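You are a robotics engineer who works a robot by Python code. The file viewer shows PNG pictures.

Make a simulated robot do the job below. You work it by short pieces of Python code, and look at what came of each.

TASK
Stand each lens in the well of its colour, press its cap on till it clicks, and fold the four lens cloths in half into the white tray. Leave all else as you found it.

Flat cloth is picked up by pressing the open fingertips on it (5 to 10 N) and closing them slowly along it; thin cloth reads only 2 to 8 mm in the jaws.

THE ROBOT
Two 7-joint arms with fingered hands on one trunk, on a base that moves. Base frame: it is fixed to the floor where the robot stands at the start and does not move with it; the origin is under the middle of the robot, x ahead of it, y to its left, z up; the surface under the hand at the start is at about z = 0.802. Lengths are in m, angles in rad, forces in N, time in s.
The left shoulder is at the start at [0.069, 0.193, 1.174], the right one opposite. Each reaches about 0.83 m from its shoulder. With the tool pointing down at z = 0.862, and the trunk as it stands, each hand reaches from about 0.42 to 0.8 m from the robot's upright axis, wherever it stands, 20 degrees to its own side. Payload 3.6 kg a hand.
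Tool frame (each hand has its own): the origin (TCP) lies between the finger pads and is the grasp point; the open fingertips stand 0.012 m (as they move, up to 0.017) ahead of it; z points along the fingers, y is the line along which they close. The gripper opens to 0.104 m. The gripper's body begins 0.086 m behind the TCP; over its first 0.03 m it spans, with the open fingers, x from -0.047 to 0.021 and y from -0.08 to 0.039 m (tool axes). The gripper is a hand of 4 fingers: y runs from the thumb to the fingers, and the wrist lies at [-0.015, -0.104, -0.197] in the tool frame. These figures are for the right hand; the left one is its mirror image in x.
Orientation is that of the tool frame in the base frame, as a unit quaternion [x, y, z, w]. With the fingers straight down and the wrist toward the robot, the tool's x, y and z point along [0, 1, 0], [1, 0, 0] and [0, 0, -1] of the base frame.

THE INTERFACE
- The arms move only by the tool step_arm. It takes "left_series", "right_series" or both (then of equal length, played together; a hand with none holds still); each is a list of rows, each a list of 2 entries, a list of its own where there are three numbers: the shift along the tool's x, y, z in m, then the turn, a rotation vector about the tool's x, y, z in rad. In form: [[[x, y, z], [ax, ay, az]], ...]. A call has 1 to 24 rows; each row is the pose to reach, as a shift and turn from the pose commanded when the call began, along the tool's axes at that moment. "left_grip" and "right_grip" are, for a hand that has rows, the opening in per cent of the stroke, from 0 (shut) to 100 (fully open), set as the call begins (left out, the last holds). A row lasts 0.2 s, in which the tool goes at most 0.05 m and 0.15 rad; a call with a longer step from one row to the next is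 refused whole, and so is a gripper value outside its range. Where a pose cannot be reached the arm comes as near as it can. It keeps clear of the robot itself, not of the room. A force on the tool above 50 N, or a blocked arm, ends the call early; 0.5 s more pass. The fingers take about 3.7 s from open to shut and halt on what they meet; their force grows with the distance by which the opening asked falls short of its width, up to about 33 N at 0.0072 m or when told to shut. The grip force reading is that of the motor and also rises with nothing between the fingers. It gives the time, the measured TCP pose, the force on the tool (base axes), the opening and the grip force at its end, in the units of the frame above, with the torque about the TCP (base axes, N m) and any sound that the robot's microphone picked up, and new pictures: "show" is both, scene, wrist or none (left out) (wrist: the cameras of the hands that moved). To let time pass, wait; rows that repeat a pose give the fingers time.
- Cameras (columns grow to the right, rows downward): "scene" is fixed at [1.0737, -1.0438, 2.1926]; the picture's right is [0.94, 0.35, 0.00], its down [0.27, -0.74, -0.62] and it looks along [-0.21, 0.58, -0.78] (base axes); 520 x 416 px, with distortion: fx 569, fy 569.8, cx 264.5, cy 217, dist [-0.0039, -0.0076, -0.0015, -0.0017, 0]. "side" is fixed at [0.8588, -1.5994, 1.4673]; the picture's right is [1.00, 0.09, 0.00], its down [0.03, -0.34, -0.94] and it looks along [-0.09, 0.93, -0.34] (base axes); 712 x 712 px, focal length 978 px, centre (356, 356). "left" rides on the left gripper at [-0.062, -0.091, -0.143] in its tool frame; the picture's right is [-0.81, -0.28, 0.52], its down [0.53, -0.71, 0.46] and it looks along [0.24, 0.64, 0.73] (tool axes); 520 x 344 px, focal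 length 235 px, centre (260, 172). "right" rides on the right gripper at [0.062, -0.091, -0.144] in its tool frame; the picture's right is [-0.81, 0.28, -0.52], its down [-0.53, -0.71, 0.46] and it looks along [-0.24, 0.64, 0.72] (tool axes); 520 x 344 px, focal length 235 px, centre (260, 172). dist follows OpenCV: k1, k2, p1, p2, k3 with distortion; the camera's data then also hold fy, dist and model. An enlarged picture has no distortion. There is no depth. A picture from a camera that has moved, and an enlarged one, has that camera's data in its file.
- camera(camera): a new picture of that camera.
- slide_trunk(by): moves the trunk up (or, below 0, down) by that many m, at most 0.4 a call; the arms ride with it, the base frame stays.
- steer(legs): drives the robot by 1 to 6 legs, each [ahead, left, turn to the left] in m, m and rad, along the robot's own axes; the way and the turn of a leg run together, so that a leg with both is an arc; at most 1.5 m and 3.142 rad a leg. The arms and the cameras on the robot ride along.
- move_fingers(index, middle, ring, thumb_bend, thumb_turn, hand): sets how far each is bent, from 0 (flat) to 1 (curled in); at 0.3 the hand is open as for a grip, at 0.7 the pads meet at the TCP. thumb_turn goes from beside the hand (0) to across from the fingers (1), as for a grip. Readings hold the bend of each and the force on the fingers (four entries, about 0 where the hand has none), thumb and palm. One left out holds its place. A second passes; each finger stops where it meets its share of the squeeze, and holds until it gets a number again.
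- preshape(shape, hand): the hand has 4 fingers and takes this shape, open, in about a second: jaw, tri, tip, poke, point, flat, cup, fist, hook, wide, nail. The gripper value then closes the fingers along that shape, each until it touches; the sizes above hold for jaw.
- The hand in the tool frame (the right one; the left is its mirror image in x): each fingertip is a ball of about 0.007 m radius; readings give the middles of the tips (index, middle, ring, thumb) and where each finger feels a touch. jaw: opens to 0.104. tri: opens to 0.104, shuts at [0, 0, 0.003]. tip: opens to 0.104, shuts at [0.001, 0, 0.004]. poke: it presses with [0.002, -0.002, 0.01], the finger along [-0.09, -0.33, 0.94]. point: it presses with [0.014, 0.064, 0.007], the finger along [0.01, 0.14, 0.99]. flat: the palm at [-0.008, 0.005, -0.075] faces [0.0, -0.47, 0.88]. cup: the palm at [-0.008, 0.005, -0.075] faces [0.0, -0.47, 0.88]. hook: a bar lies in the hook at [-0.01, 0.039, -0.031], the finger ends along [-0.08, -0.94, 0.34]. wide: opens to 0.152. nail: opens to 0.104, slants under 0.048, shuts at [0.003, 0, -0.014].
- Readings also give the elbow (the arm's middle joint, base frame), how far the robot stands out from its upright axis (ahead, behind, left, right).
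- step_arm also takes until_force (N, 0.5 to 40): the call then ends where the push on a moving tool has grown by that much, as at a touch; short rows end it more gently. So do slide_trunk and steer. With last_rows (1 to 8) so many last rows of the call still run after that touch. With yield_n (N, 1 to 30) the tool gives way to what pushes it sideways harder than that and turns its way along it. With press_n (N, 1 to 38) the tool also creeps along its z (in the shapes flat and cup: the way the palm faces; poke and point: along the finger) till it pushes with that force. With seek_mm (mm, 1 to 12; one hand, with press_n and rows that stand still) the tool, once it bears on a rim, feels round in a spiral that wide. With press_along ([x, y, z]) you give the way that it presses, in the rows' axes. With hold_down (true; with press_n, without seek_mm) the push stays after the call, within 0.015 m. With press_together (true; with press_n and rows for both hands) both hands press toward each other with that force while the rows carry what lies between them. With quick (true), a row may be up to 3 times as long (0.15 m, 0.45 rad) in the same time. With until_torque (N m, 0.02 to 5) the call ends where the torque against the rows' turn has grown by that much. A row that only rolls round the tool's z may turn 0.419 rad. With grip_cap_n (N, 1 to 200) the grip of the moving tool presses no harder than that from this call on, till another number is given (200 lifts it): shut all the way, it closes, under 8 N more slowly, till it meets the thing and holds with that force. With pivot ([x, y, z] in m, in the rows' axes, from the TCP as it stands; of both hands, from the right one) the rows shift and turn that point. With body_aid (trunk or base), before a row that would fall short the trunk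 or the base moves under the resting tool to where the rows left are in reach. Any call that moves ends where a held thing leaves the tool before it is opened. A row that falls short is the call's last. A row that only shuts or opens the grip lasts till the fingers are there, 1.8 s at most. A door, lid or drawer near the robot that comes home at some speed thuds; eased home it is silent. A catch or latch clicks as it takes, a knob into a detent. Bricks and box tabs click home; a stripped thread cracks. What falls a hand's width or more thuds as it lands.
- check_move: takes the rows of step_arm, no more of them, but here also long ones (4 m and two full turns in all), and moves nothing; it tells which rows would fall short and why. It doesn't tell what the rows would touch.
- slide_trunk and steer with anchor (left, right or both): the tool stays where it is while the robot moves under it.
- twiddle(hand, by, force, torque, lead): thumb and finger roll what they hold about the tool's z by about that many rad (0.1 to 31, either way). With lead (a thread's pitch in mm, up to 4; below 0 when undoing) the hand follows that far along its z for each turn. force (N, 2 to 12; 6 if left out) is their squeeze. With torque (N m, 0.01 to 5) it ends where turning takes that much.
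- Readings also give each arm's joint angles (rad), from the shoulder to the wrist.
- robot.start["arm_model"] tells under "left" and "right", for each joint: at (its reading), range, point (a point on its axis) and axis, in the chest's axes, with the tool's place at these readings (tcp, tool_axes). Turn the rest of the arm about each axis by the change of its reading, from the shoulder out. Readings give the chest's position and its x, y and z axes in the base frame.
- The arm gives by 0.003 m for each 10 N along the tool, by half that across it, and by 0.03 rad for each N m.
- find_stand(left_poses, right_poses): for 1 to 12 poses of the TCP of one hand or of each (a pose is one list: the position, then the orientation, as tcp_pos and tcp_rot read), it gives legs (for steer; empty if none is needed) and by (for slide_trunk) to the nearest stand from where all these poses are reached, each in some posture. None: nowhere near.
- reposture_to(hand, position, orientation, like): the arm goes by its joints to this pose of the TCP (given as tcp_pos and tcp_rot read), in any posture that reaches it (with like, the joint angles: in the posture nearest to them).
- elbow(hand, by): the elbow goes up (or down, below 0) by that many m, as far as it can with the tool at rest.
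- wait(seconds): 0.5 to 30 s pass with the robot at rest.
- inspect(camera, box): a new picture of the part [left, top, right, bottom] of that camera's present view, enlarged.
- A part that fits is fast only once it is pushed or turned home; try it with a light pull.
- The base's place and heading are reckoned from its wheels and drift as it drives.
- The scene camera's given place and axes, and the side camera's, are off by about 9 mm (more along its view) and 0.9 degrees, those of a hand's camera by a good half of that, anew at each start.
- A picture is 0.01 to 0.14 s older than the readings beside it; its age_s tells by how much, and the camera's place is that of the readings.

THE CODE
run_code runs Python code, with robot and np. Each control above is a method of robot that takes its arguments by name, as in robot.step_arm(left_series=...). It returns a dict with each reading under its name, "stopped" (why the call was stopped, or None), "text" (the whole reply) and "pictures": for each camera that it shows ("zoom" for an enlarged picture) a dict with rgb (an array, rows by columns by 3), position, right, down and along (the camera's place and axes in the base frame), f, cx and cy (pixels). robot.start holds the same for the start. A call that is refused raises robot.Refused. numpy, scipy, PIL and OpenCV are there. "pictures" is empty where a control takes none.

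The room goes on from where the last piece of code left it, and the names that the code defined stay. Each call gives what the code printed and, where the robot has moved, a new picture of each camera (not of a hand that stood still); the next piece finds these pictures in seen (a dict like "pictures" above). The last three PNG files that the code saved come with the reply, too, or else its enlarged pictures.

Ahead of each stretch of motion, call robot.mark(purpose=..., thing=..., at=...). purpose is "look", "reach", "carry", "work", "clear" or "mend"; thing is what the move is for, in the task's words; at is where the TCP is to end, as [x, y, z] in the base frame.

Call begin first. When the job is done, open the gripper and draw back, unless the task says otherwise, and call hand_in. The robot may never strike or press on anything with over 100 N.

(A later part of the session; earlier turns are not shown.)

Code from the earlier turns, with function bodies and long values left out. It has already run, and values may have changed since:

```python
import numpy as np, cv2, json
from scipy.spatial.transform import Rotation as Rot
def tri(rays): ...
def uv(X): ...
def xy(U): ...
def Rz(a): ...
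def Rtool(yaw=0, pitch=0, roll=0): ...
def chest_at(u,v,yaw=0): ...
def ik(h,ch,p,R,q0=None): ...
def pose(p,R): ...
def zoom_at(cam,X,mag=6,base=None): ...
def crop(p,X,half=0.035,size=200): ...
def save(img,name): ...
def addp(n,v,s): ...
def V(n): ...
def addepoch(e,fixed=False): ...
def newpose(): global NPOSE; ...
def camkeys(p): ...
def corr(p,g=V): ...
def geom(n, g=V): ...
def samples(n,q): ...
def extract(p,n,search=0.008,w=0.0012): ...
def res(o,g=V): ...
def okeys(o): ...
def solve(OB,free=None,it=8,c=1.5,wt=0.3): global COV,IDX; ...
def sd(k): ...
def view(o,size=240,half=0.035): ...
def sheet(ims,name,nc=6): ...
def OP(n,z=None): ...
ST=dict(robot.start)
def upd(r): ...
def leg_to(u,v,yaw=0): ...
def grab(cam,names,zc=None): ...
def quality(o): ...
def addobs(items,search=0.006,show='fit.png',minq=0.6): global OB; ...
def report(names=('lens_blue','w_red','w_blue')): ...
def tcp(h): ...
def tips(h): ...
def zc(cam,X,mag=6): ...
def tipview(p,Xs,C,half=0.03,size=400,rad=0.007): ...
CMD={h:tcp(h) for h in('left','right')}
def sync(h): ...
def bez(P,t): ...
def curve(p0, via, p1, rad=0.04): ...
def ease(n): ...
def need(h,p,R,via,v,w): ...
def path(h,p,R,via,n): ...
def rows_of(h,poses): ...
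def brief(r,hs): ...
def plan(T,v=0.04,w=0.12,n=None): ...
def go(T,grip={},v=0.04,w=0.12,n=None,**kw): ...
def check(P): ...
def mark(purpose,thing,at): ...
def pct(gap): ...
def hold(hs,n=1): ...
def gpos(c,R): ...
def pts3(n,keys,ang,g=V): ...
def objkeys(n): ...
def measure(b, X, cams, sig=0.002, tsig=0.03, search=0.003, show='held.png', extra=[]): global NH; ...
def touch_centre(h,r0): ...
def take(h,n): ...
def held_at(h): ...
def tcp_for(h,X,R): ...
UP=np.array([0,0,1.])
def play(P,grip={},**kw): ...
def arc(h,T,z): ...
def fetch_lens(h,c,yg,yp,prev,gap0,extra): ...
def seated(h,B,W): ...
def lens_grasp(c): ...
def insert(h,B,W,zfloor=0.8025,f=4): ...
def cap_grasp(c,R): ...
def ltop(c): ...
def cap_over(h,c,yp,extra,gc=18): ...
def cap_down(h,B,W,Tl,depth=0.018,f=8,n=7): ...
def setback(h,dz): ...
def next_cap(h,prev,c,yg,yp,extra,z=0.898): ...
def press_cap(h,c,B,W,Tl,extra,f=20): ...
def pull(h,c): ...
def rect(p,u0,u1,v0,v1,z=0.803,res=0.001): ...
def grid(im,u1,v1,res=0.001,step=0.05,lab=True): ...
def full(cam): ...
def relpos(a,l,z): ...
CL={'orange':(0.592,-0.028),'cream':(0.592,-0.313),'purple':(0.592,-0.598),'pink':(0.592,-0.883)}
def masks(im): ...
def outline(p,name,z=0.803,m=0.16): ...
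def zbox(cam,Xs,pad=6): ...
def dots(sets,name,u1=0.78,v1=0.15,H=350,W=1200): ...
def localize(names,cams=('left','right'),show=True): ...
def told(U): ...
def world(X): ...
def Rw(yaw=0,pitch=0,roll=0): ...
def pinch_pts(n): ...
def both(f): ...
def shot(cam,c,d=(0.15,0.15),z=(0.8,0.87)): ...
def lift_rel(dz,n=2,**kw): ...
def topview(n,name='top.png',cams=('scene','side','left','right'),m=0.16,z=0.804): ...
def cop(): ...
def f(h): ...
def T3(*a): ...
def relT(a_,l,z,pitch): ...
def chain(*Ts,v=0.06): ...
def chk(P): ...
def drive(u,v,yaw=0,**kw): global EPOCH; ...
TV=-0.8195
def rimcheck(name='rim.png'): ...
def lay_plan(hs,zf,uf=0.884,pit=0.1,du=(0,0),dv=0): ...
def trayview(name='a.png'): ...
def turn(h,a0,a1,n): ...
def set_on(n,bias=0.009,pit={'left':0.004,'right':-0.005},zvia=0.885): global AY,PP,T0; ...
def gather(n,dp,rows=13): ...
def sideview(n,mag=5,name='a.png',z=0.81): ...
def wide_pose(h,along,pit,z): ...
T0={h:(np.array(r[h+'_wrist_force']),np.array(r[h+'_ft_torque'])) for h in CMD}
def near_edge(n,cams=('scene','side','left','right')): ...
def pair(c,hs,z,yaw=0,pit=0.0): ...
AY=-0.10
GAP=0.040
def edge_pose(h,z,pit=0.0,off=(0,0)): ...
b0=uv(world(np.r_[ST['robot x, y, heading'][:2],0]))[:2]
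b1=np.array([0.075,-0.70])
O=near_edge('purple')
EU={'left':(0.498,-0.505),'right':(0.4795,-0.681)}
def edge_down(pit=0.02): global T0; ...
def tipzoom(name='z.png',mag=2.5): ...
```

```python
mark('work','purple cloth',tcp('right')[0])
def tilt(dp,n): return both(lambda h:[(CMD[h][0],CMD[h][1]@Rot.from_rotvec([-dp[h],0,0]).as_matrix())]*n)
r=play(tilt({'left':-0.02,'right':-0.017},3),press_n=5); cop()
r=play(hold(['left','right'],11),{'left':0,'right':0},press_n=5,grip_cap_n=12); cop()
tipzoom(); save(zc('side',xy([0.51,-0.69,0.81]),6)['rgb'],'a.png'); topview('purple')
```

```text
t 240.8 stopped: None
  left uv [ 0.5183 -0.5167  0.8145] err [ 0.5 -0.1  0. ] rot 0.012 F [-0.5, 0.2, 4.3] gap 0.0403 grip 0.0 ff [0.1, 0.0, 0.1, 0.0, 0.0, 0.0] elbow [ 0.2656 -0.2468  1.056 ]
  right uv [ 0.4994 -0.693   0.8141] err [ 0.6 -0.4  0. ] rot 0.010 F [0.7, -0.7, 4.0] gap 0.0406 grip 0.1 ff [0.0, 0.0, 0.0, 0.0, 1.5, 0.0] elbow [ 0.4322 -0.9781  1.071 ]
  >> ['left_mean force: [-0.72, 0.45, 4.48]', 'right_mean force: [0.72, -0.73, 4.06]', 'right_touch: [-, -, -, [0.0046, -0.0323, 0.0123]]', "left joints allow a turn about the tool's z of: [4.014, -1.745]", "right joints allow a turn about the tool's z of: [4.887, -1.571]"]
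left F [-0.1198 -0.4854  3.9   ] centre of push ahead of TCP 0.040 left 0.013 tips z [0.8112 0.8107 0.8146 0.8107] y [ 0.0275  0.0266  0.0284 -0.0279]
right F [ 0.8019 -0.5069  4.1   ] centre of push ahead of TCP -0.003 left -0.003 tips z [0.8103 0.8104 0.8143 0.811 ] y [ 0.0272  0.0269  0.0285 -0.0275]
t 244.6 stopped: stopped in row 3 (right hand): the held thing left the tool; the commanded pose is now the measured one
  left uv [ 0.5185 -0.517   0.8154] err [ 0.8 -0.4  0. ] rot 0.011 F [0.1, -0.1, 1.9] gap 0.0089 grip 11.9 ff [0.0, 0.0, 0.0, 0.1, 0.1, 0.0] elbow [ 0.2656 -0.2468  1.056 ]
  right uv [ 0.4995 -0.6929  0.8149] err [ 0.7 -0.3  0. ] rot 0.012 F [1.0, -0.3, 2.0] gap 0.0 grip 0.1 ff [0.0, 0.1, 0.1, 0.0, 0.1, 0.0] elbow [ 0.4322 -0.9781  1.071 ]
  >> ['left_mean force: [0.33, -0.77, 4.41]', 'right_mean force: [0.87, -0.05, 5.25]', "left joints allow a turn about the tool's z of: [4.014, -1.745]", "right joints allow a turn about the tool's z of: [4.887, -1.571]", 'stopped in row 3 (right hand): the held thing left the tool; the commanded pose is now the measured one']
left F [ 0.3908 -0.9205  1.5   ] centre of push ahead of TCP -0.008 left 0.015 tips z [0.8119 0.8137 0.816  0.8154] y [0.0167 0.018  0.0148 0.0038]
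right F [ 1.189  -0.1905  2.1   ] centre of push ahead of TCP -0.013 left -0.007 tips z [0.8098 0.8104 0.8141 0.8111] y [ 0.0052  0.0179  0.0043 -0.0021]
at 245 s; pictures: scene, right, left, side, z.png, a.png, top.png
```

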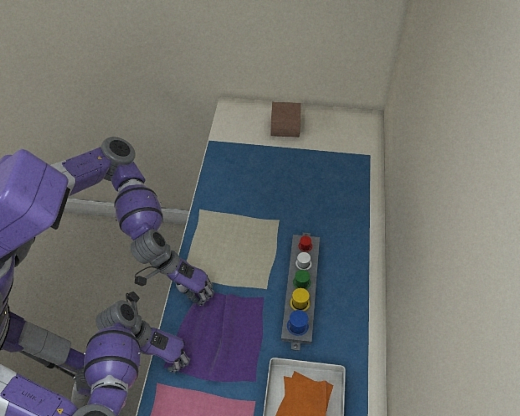

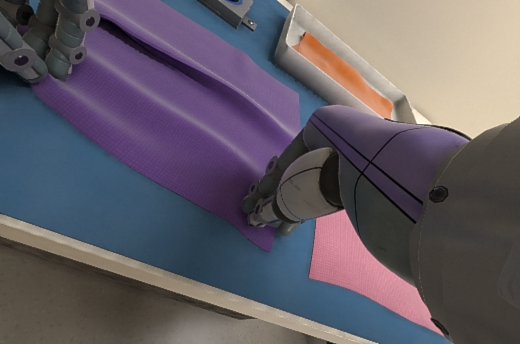

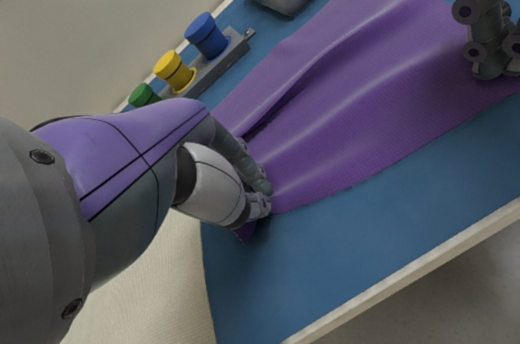

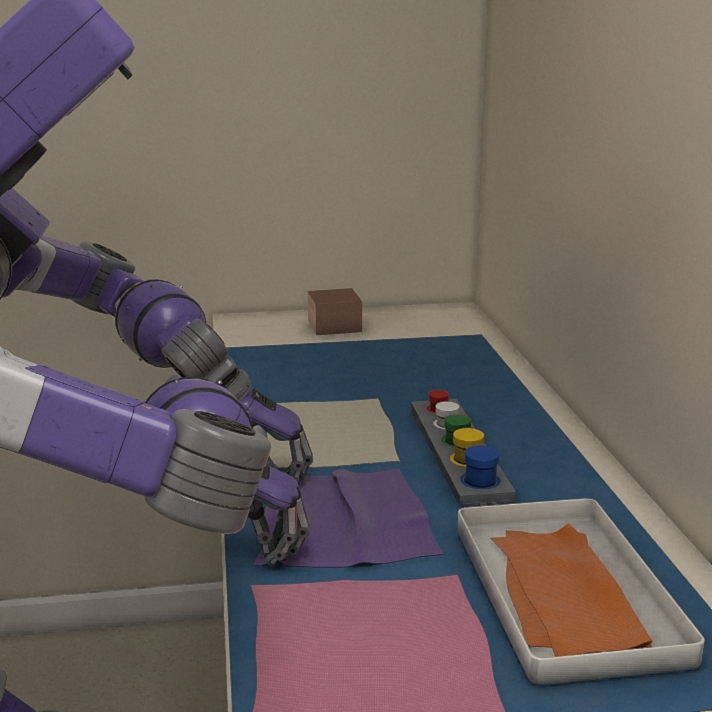

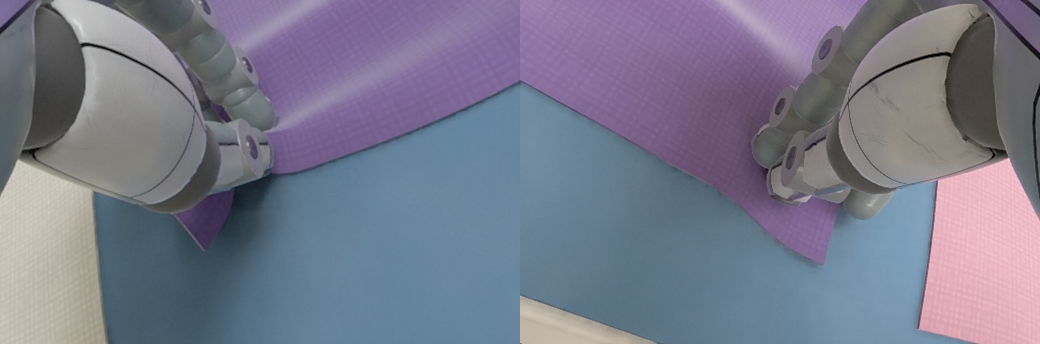

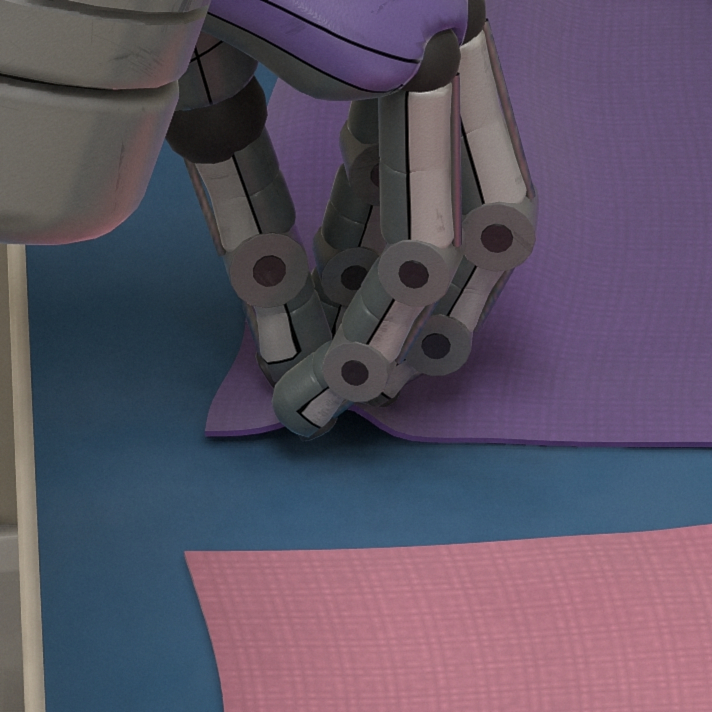

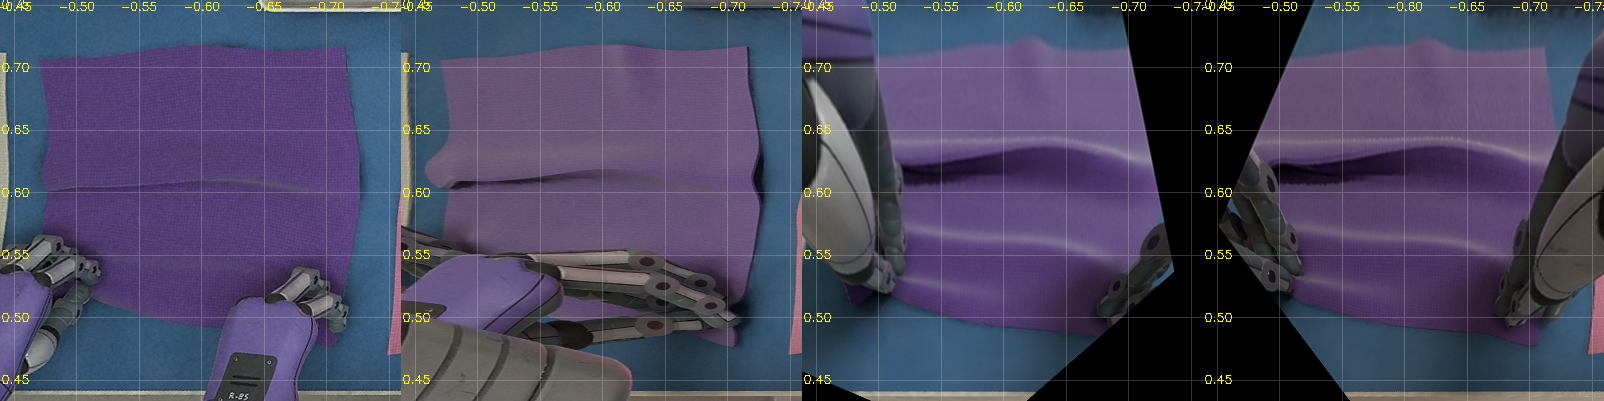

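```python
h='right'; mark('mend','purple cloth',edge_pose(h,0.814)[0])
sync('left'); sync('right')
p,R=CMD[h]; r=play({h:[(p+UP*0.008,R),(p+UP*0.016,R)]},{h:pct(GAP)})
T,R2=edge_pose(h,0.818,-0.008)
r=play({h:[(T+UP*0.013,R2)]*5+[(T+UP*0.006,R2),(T,R2)]})
T0[h]=(np.array(r[h+'_wrist_force']),np.array(r[h+'_ft_torque']))
r=play(hold([h],6),press_n=5); cop(); print(uv(world(tips(h)[3])))
tipzoom(); topview('purple')
```

```text
t 245.7 stopped: None
  right uv [ 0.4995 -0.6928  0.8297] err [ 0.   0.1 -1.2] rot 0.002 F [-0.1, -0.2, -0.3] gap 0.038 grip 0.1 ff [0.0, 0.0, 0.1, 0.0, 0.1, 0.0] elbow [ 0.4349 -0.9798  1.079 ]
  >> ["right joints allow a turn about the tool's z of: [5.411, -1.396]"]
t 247.3 stopped: None
  right uv [ 0.4992 -0.6923  0.8172] err [ 0.3  0.2 -0.8] rot 0.005 F [0.0, -0.4, -0.2] gap 0.0403 grip 0.0 ff [0.0, 0.0, 0.0, 0.0, 0.0, 0.0] elbow [ 0.4332 -0.9783  1.073 ]
  >> ["right joints allow a turn about the tool's z of: [4.887, -1.396]"]
t 249.0 stopped: None
  right uv [ 0.4991 -0.6925  0.8143] err [ 0.3 -0.  -0. ] rot 0.011 F [-0.3, -1.6, 7.7] gap 0.0396 grip 0.0 ff [0.0, 0.0, 0.0, 0.0, 0.1, 0.1] elbow [ 0.4324 -0.9771  1.071 ]
  >> ['left_mean force: [0.42, 0.02, 1.93]', 'right_mean force: [0.35, -0.8, 4.13]', "right joints allow a turn about the tool's z of: [4.887, -1.396]"]
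left F [ 0.8271 -0.8222  1.4   ] centre of push ahead of TCP -0.012 left 0.015 tips z [0.812  0.8138 0.8161 0.816 ] y [0.0167 0.018  0.0148 0.0045]
right F [-0.5788 -1.0931  7.9   ] centre of push ahead of TCP 0.027 left -0.008 tips z [0.811  0.8103 0.8146 0.811 ] y [ 0.0273  0.0262  0.0278 -0.0281]
[ 0.4716 -0.6805  0.811 ]
at 249 s; pictures: scene, right, side, z.png, top.png
```

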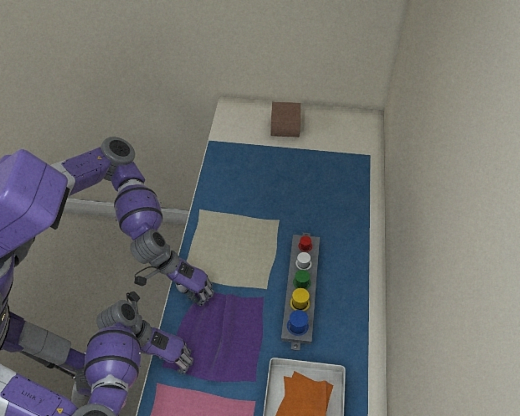

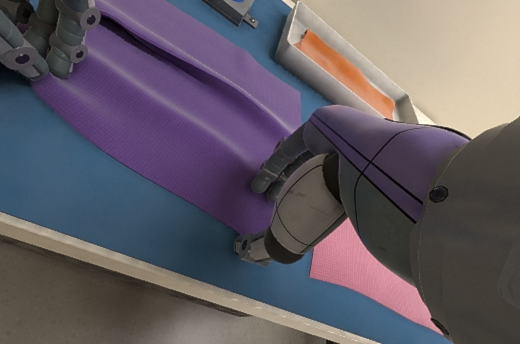

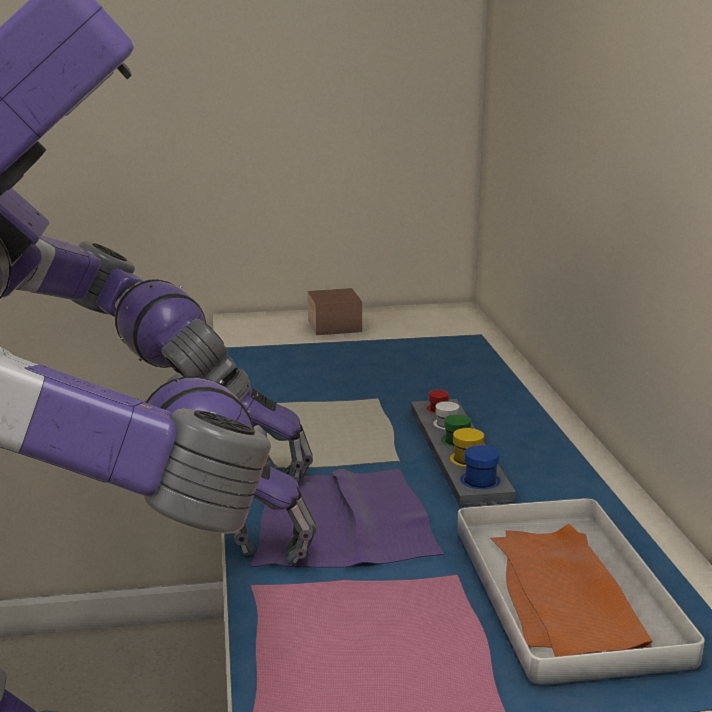

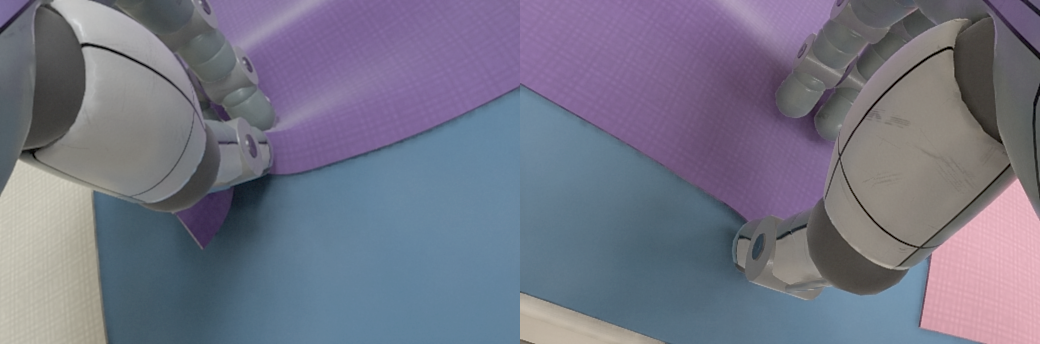

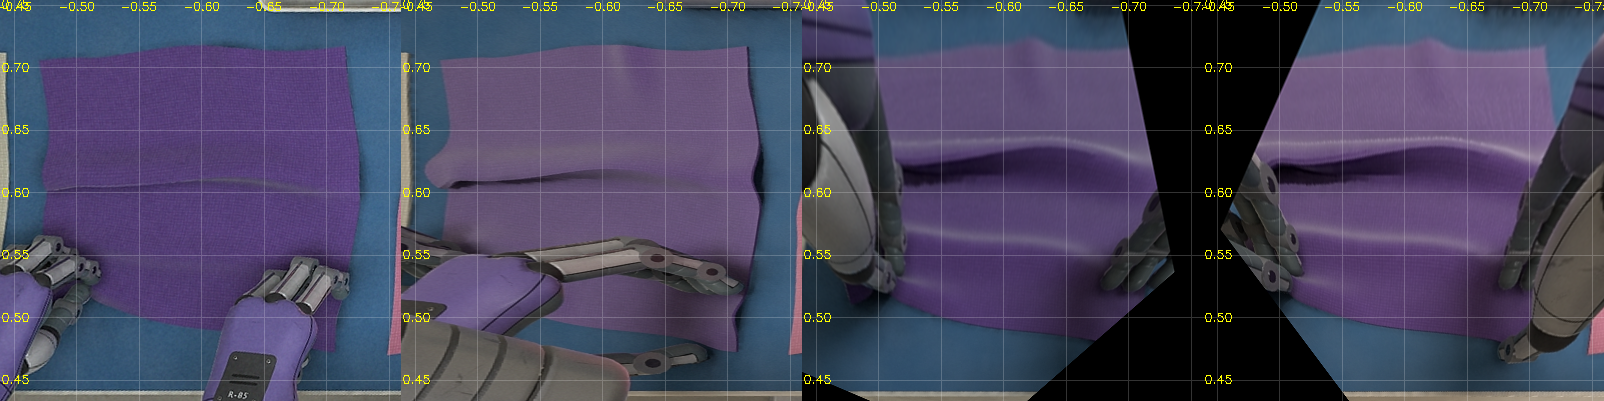

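```python
mark('work','purple cloth',tcp('right')[0])
r=play(hold(['right'],9),{'right':0},press_n=5,grip_cap_n=12); cop()
tipzoom(); save(zc('side',xy([0.51,-0.69,0.81]),6)['rgb'],'a.png')
```

```text
t 252.8 stopped: None
  right uv [ 0.4995 -0.6914  0.8142] err [ 0.4  1.1 -0. ] rot 0.002 F [-0.6, -1.2, 6.0] gap 0.0092 grip 11.7 ff [0.1, 0.0, 0.0, 0.0, 0.1, 0.0] elbow [ 0.4337 -0.9764  1.072 ]
  >> ['left_mean force: [0.28, -0.18, 1.47]', 'right_mean force: [-0.42, 0.19, 4.4]', "right joints allow a turn about the tool's z of: [4.887, -1.396]"]
left F [ 0.706  -0.8953  1.    ] centre of push ahead of TCP 0.019 left 0.034 tips z [0.812  0.8138 0.8161 0.816 ] y [0.0167 0.018  0.0148 0.0045]
right F [-0.7742 -0.6329  6.2   ] centre of push ahead of TCP 0.019 left 0.004 tips z [0.8103 0.8109 0.8146 0.8133] y [ 0.0097  0.0206  0.0115 -0.0006]
at 253 s; pictures: scene, right, side, z.png, a.png
```

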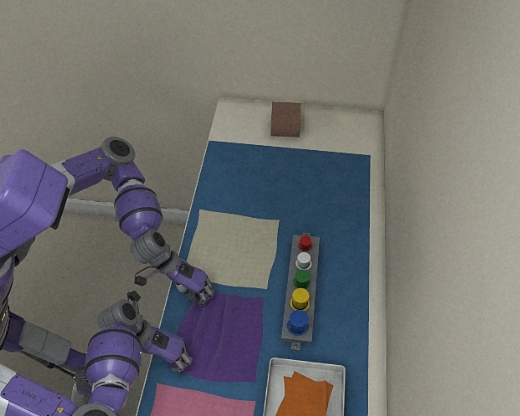

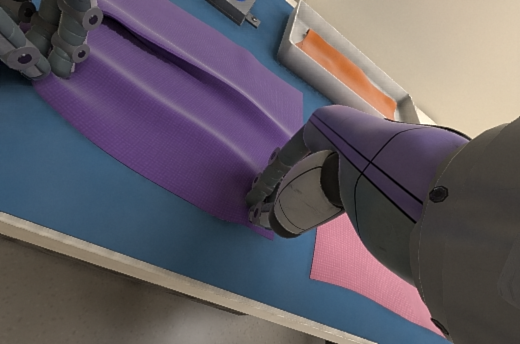

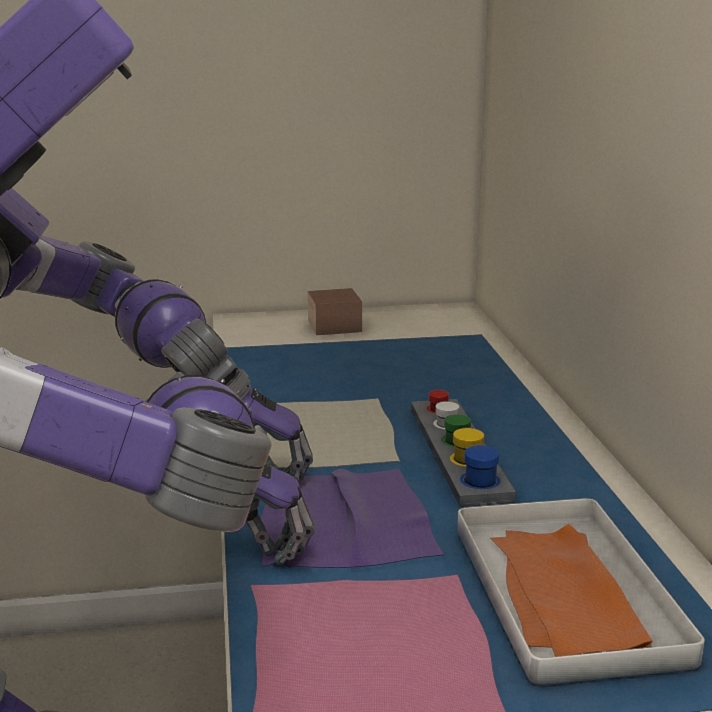

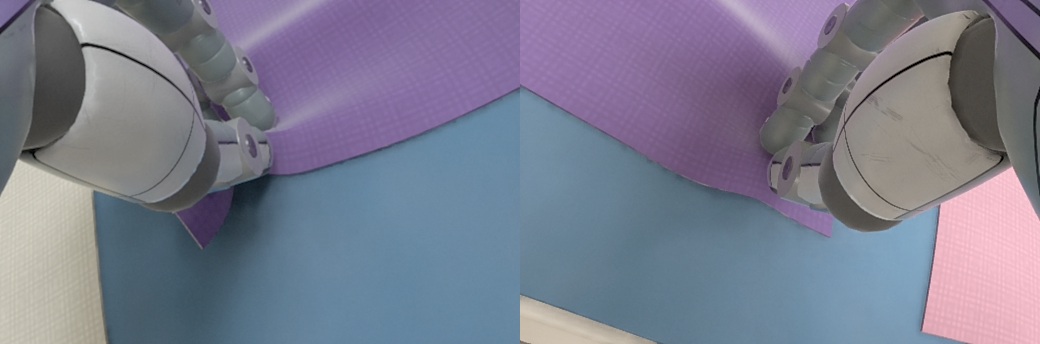

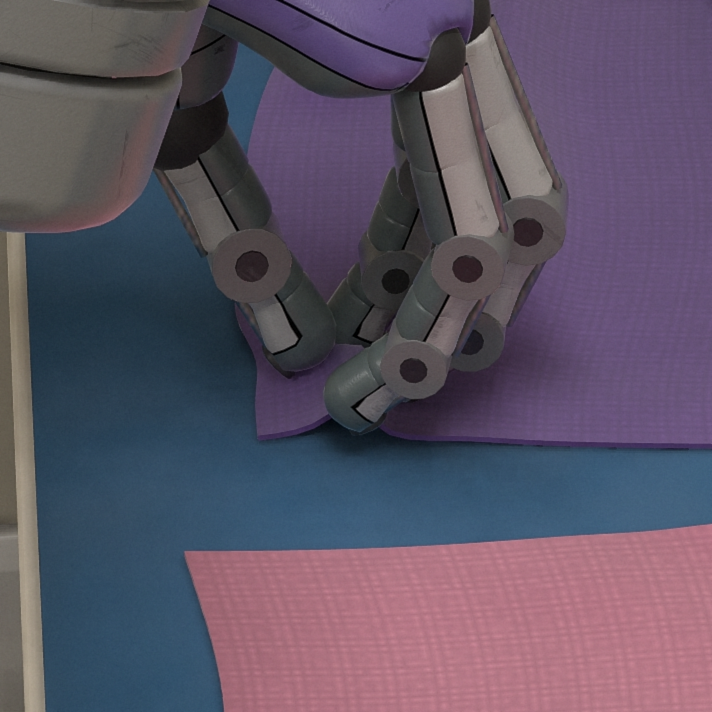

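```python
mark('carry','purple cloth',told([0.80,-0.91,0.83]))
r=lift_rel(0.027,5); print(r['left_fingertips'],r['right_fingertips'])
tipzoom(); save(zc('side',xy([0.51,-0.66,0.82]),5)['rgb'],'a.png')
```

```text
t 254.0 stopped: stopped in row 5 (right hand): the held thing left the tool; the commanded pose is now the measured one
  left uv [ 0.5182 -0.5171  0.8396] err [-0.3 -0.2  0. ] rot 0.002 F [-0.1, 0.1, -0.3] gap 0.0089 grip 11.7 ff [0.0, 0.1, 0.0, 0.0, 0.0, 0.1] elbow [ 0.2663 -0.2439  1.065 ]
  right uv [ 0.4985 -0.6921  0.837 ] err [-0.4  0.2  0. ] rot 0.003 F [-0.1, -0.5, -0.2] gap 0.0013 grip 0.0 ff [0.0, 0.1, 0.0, 0.0, 0.1, 0.0] elbow [ 0.4363 -0.9781  1.084 ]
  >> ["left joints allow a turn about the tool's z of: [4.014, -1.745]", "right joints allow a turn about the tool's z of: [4.712, -1.396]", 'stopped in row 5 (right hand): the held thing left the tool; the commanded pose is now the measured one']
[[-0.0057, 0.0167, 0.0036], [0.0112, 0.018, 0.0018], [0.0271, 0.0148, -0.0005], [0.0007, 0.005, -0.0002]] [[0.0057, 0.0077, 0.0053], [-0.011, 0.0179, 0.0046], [-0.0279, 0.0088, 0.0], [-0.0012, -0.0006, 0.0024]]
at 254 s; pictures: scene, right, left, side, z.png, a.png
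```

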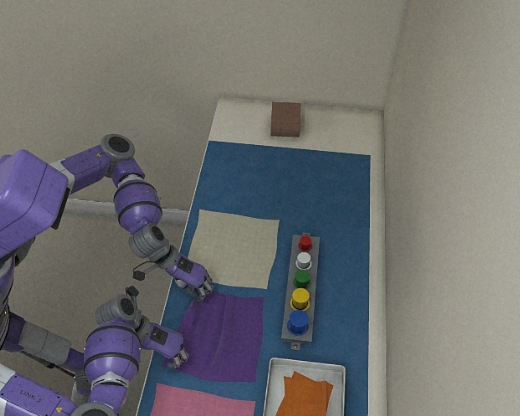

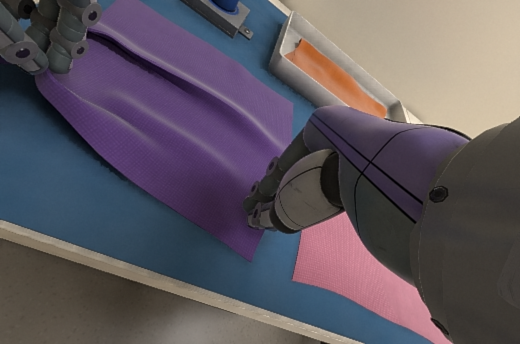

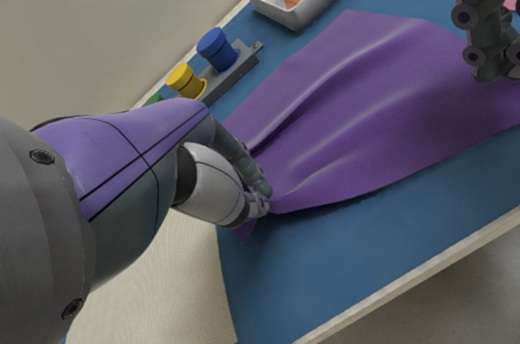

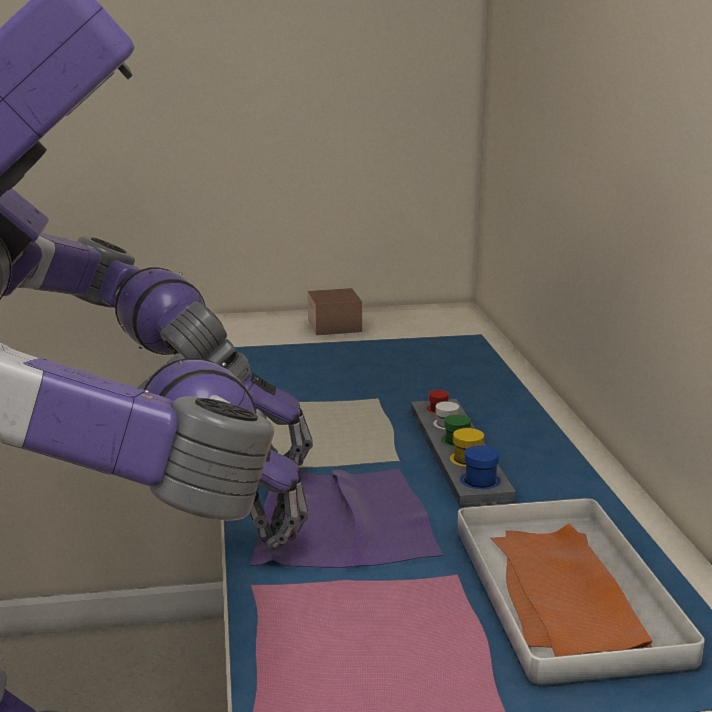

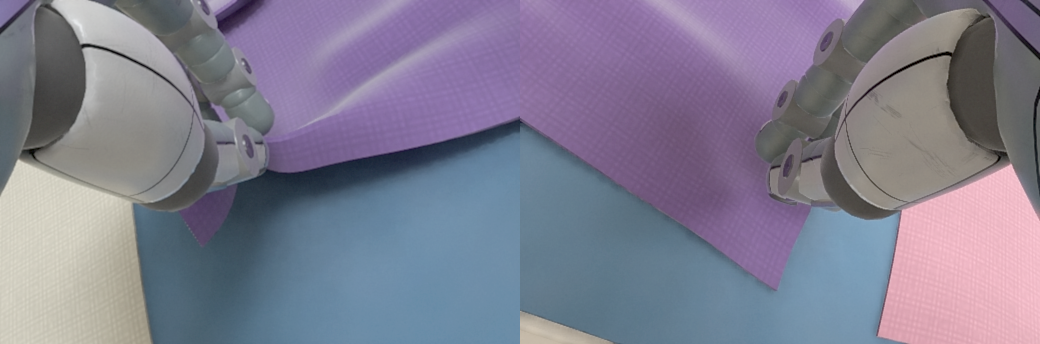

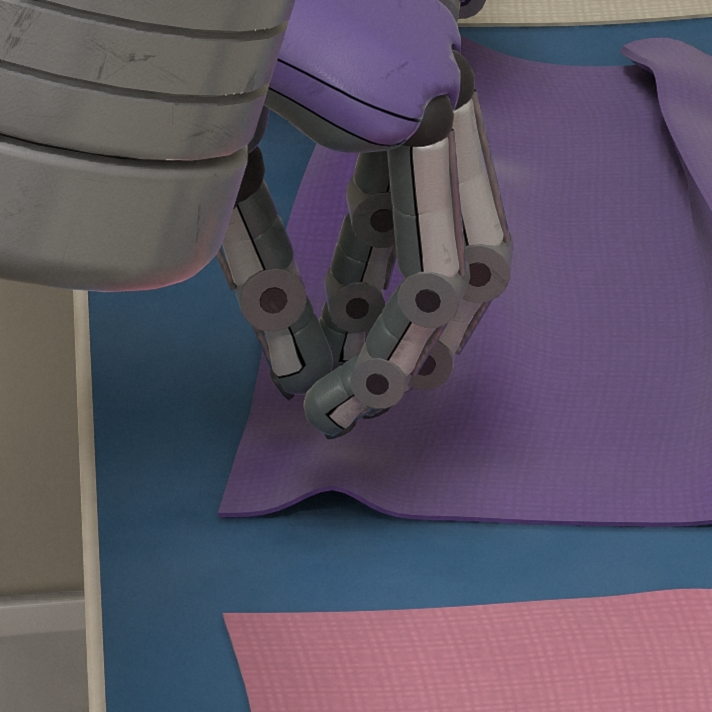

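```python
sync('left');sync('right')
topview('purple')
tipzoom()
sideview('purple')
```

```text
at 254 s; pictures: top.png, z.png, a.png
```

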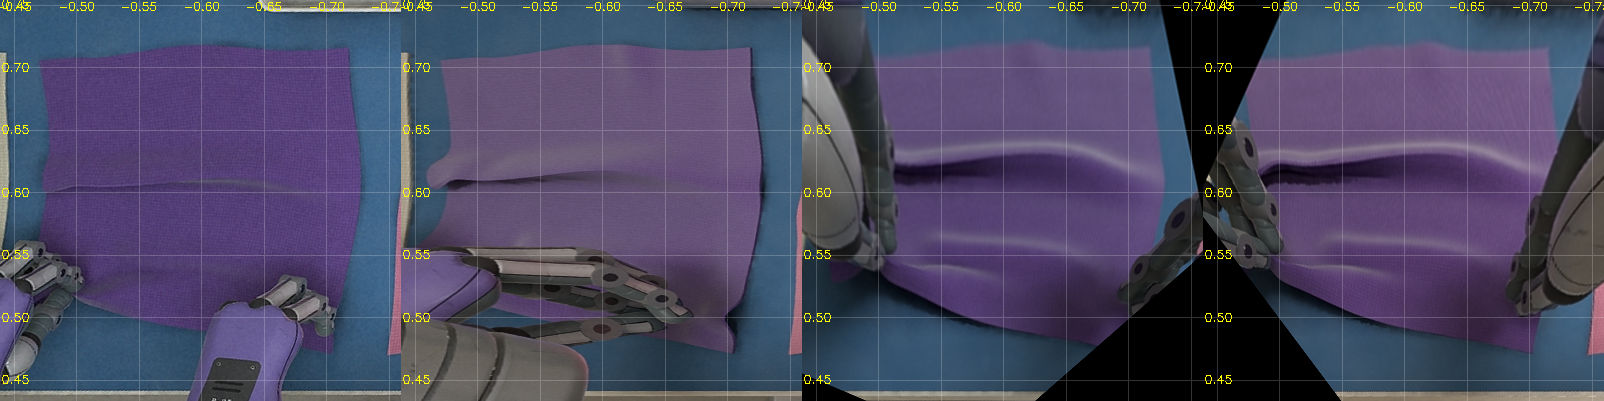

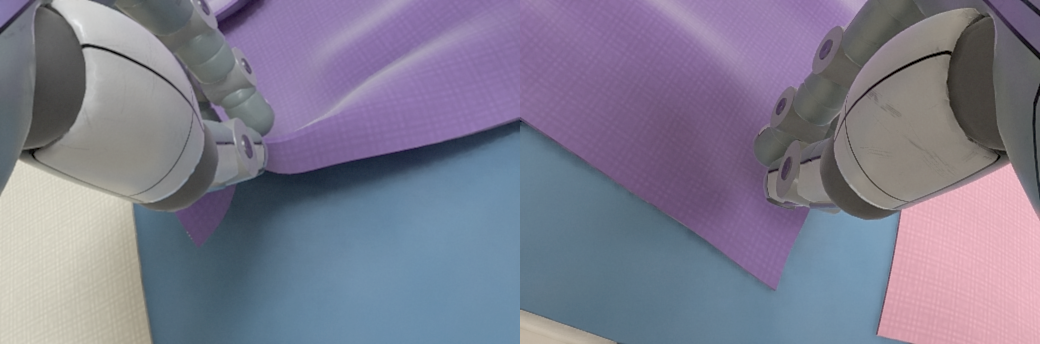

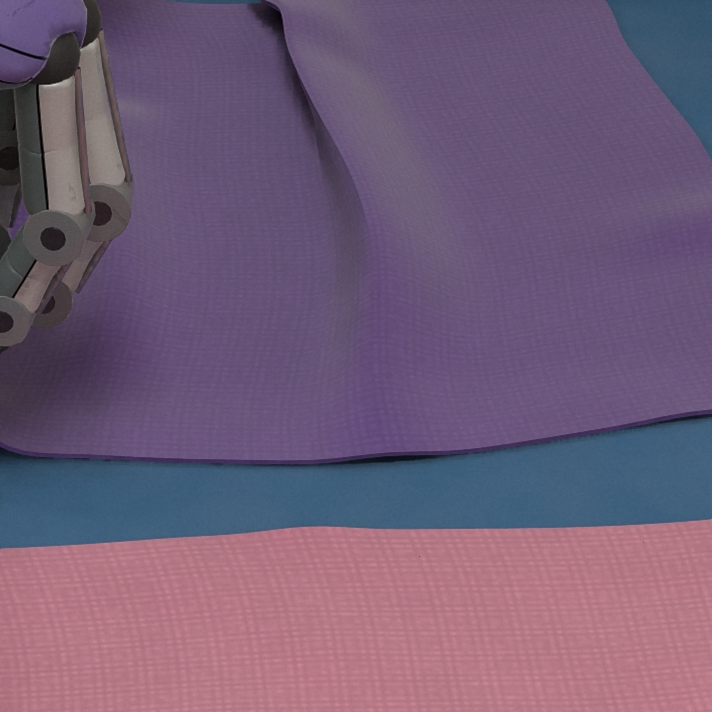

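```python
for cam in ('right','left','side'):
    O=near_edge('purple',(cam,))
    for v0 in (-0.66,-0.68,-0.70):
        m=(np.abs(O[:,1]-v0)<0.004)&(O[:,0]<0.495)
        print(cam,v0,np.round(np.median(O[m,0]),4) if m.any() else None,m.sum())
print(EU,AY,GAP)
for h in CMD: print(h,uv(world(tcp(h)[0])),ST[h+'_fingertips'],ST[h+'_finger_gap'],ST[h+'_bend'])
p=zc('side',xy([0.51,-0.71,0.81]),6); save(p['rgb'],'a.png')
```

```text
right -0.66 0.4809 11
right -0.68 0.4759 9
right -0.7 0.4739 15
left -0.66 0.4809 12
left -0.68 None 0
left -0.7 None 0
side -0.66 0.4809 10
side -0.68 0.4759 10
side -0.7 0.4859 25
{'left': (0.498, -0.505), 'right': (0.4795, -0.681)} -0.1 0.04
left [ 0.5183 -0.5077  0.8396] [[-0.0057, 0.0167, 0.0036], [0.0112, 0.018, 0.0018], [0.0271, 0.0148, -0.0005], [0.0007, 0.005, -0.0002]] 0.0089 [0.63, 0.62, 0.64, 0.7, 1.0]
right [ 0.499  -0.6827  0.837 ] [[0.0057, 0.0077, 0.0053], [-0.011, 0.0179, 0.0046], [-0.0279, 0.0088, 0.0], [-0.0012, -0.0006, 0.0024]] 0.0013 [0.67, 0.62, 0.69, 0.7, 1.0]
at 254 s; pictures: a.png
```

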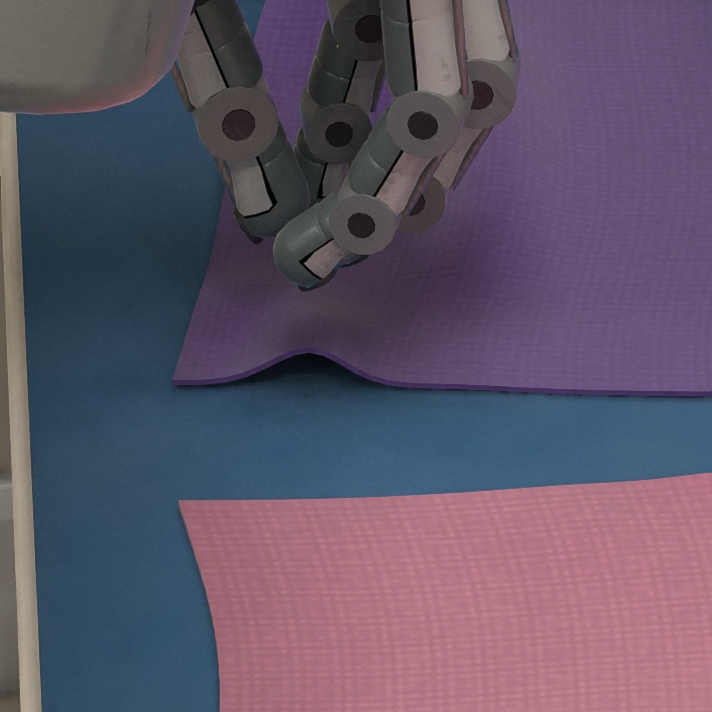

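```python
def cop1(h):
    F=np.array(ST[h+'_wrist_force'])-T0[h][0]; M=np.array(ST[h+'_ft_torque'])-T0[h][1]; Fu=uv(F); Mu=uv(M)
    c=(-Mu[1]-0.011*Fu[0])/Fu[2]
    print(h,'F',Fu,'cop ahead %.3f left %.3f'%(c,(Mu[0]-0.011*Fu[1])/Fu[2]),'tips z',np.round(tips(h)[:,2],4),'y',np.array(ST[h+'_fingertips'])[:,1],'ff',ST[h+'_finger forces']); return c
AY=-0.10; e1=np.array([np.cos(AY),np.sin(AY)])
G=0.070
thumb=np.array([0.4835,-0.679]); C=thumb+e1*(G/2+0.008)
T=told([*C,0.8205])
mark('mend','purple cloth',T-UP*0.005)
P=plan({'right':(T,Rw(AY,0.006),[np.r_[T[:2],0.836]])},n=7)
print(chk(P))
r=play(P,{'right':pct(G)})
T0['right']=(np.array(r['right_wrist_force']),np.array(r['right_ft_torque']))
print(ST['right_fingertips'],uv(world(tips('right')[3])))
```

```text
every row is in reach
right fingertips at the last pose, as now bent (base frame): [[0.681, -0.539, 0.816], [0.689, -0.556, 0.817], [0.684, -0.574, 0.821], [0.673, -0.549, 0.817]]
t 256.2 stopped: None
  right uv [ 0.5255 -0.6933  0.8201] err [-0.2 -0.6 -0.4] rot 0.002 F [0.0, 0.0, -0.3] gap 0.0716 grip 0.0 ff [0.0, 0.0, 0.0, 0.0, 0.1, 0.1] elbow [ 0.4351 -0.9788  1.08  ]
  >> ["right joints allow a turn about the tool's z of: [4.887, -1.396]"]
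[[0.0065, 0.0416, 0.0043], [-0.0113, 0.0417, 0.003], [-0.0264, 0.0417, -0.0003], [-0.0002, -0.0427, 0.0033]] [ 0.4835 -0.6798  0.8165]
at 256 s; pictures: scene, right, side
```

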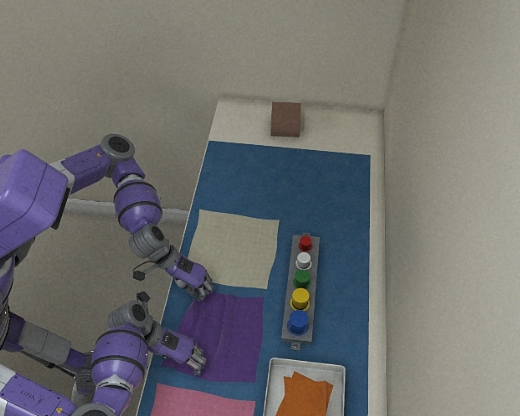

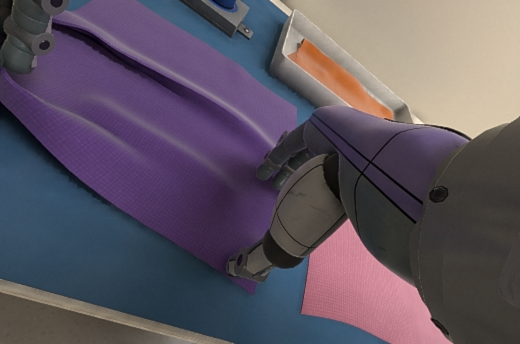

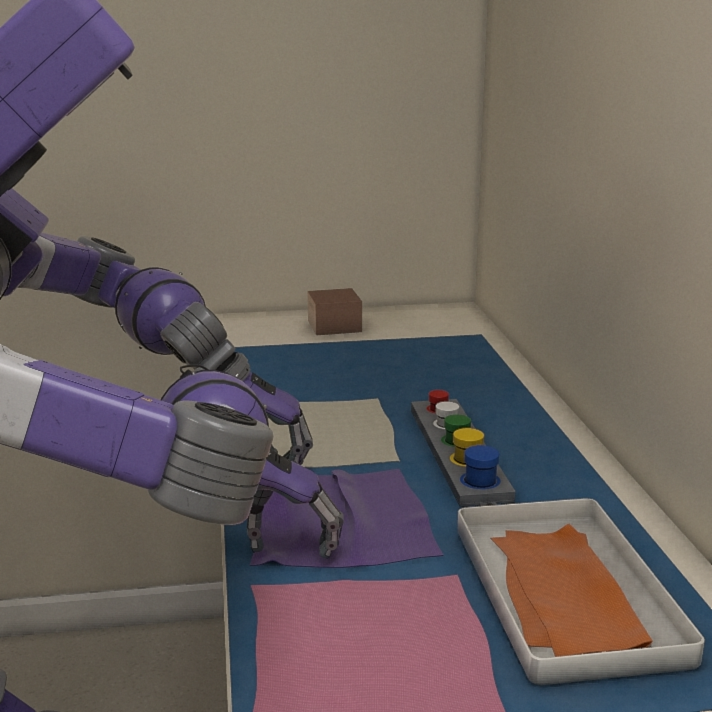

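```python
mark('work','purple cloth',tcp('right')[0]-UP*0.005)
r=play(hold(['right'],5),press_n=7); cop1('right')
p=zc('side',xy([0.52,-0.70,0.815]),6); save(p['rgb'],'a.png')
```

```text
t 257.7 stopped: None
  right uv [ 0.5256 -0.6927  0.8141] err [-0.2 -0.  -0. ] rot 0.001 F [-1.7, -1.7, 8.7] gap 0.0653 grip 2.7 ff [0.0, 0.0, 0.0, 0.1, 0.1, 0.1] elbow [ 0.4344 -0.9776  1.077 ]
  >> ['left_mean force: [-0.03, 0.13, 0.25]', 'right_mean force: [-0.51, -1.02, 4.44]', "right joints allow a turn about the tool's z of: [5.411, -1.396]"]
right F [-2.0579 -1.2431  9.    ] cop ahead -0.004 left -0.005 tips z [0.8102 0.8113 0.8142 0.8109] y [ 0.0368  0.0417  0.0357 -0.0408] ff [0.0, 0.0, 0.0, 0.1, 0.1, 0.1]
at 258 s; pictures: scene, right, side, a.png
```

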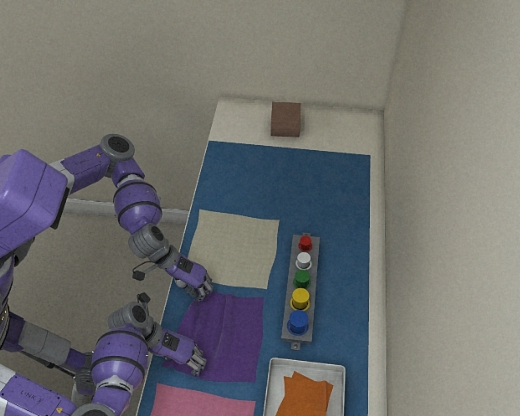

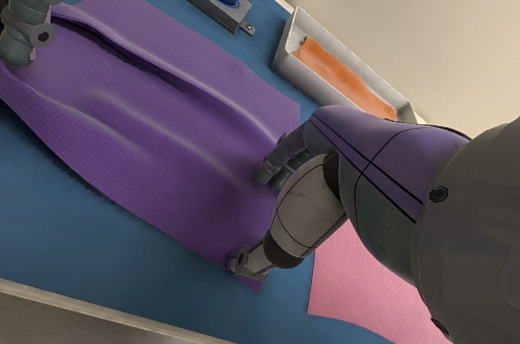

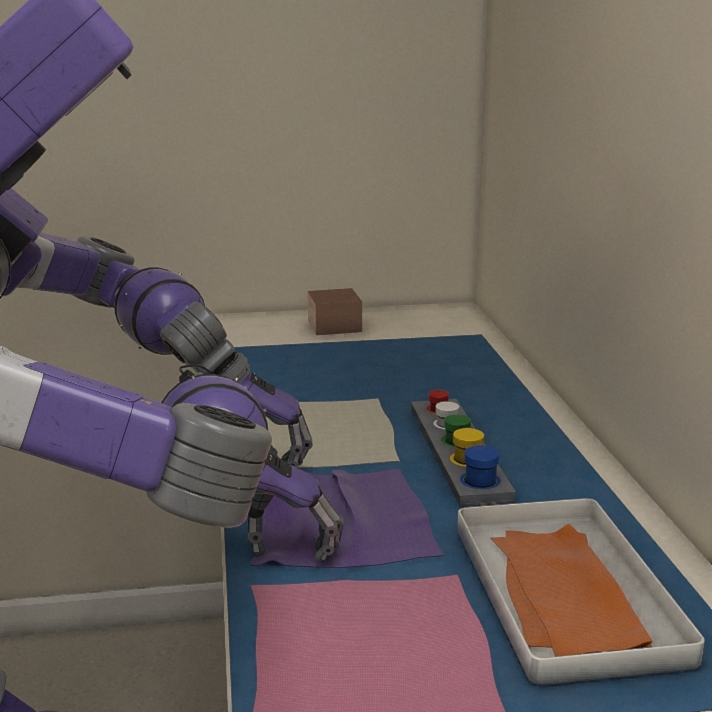

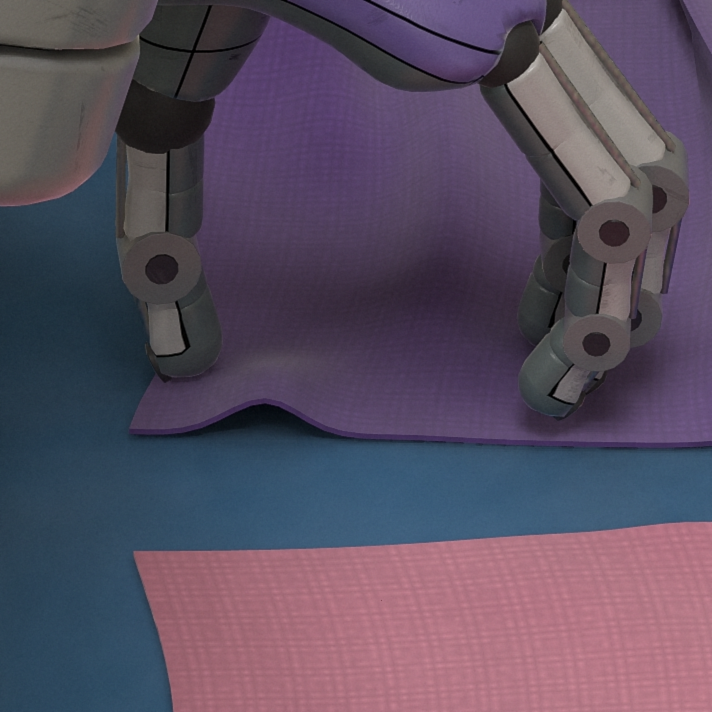

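```python
p_,R_=CMD['right']
r=play({'right':[(p_,R_@Rot.from_rotvec([0.010,0,0]).as_matrix())]*18},{'right':0},press_n=7,grip_cap_n=7.5); cop1('right')
p=zc('side',xy([0.52,-0.70,0.815]),6); save(p['rgb'],'a.png')
tipzoom()
```

```text
t 261.6 stopped: None
  right uv [ 0.5288 -0.6926  0.8139] err [ 2.9  0.9 -0. ] rot 0.014 F [4.4, 0.9, 6.7] gap 0.0152 grip 7.5 ff [0.0, 0.0, 0.0, 0.1, 0.1, 0.0] elbow [ 0.4344 -0.9776  1.077 ]
  >> ['left_mean force: [-0.23, 0.07, 0.18]', 'right_mean force: [2.63, 0.33, 6.74]', "right joints allow a turn about the tool's z of: [4.887, -1.396]"]
right F [ 4.4875 -0.1807  7.    ] cop ahead 0.019 left -0.003 tips z [0.8121 0.8101 0.8139 0.814 ] y [ 0.0102  0.0152  0.0097 -0.0074] ff [0.0, 0.0, 0.0, 0.1, 0.1, 0.0]
at 262 s; pictures: scene, right, side, a.png, z.png
```

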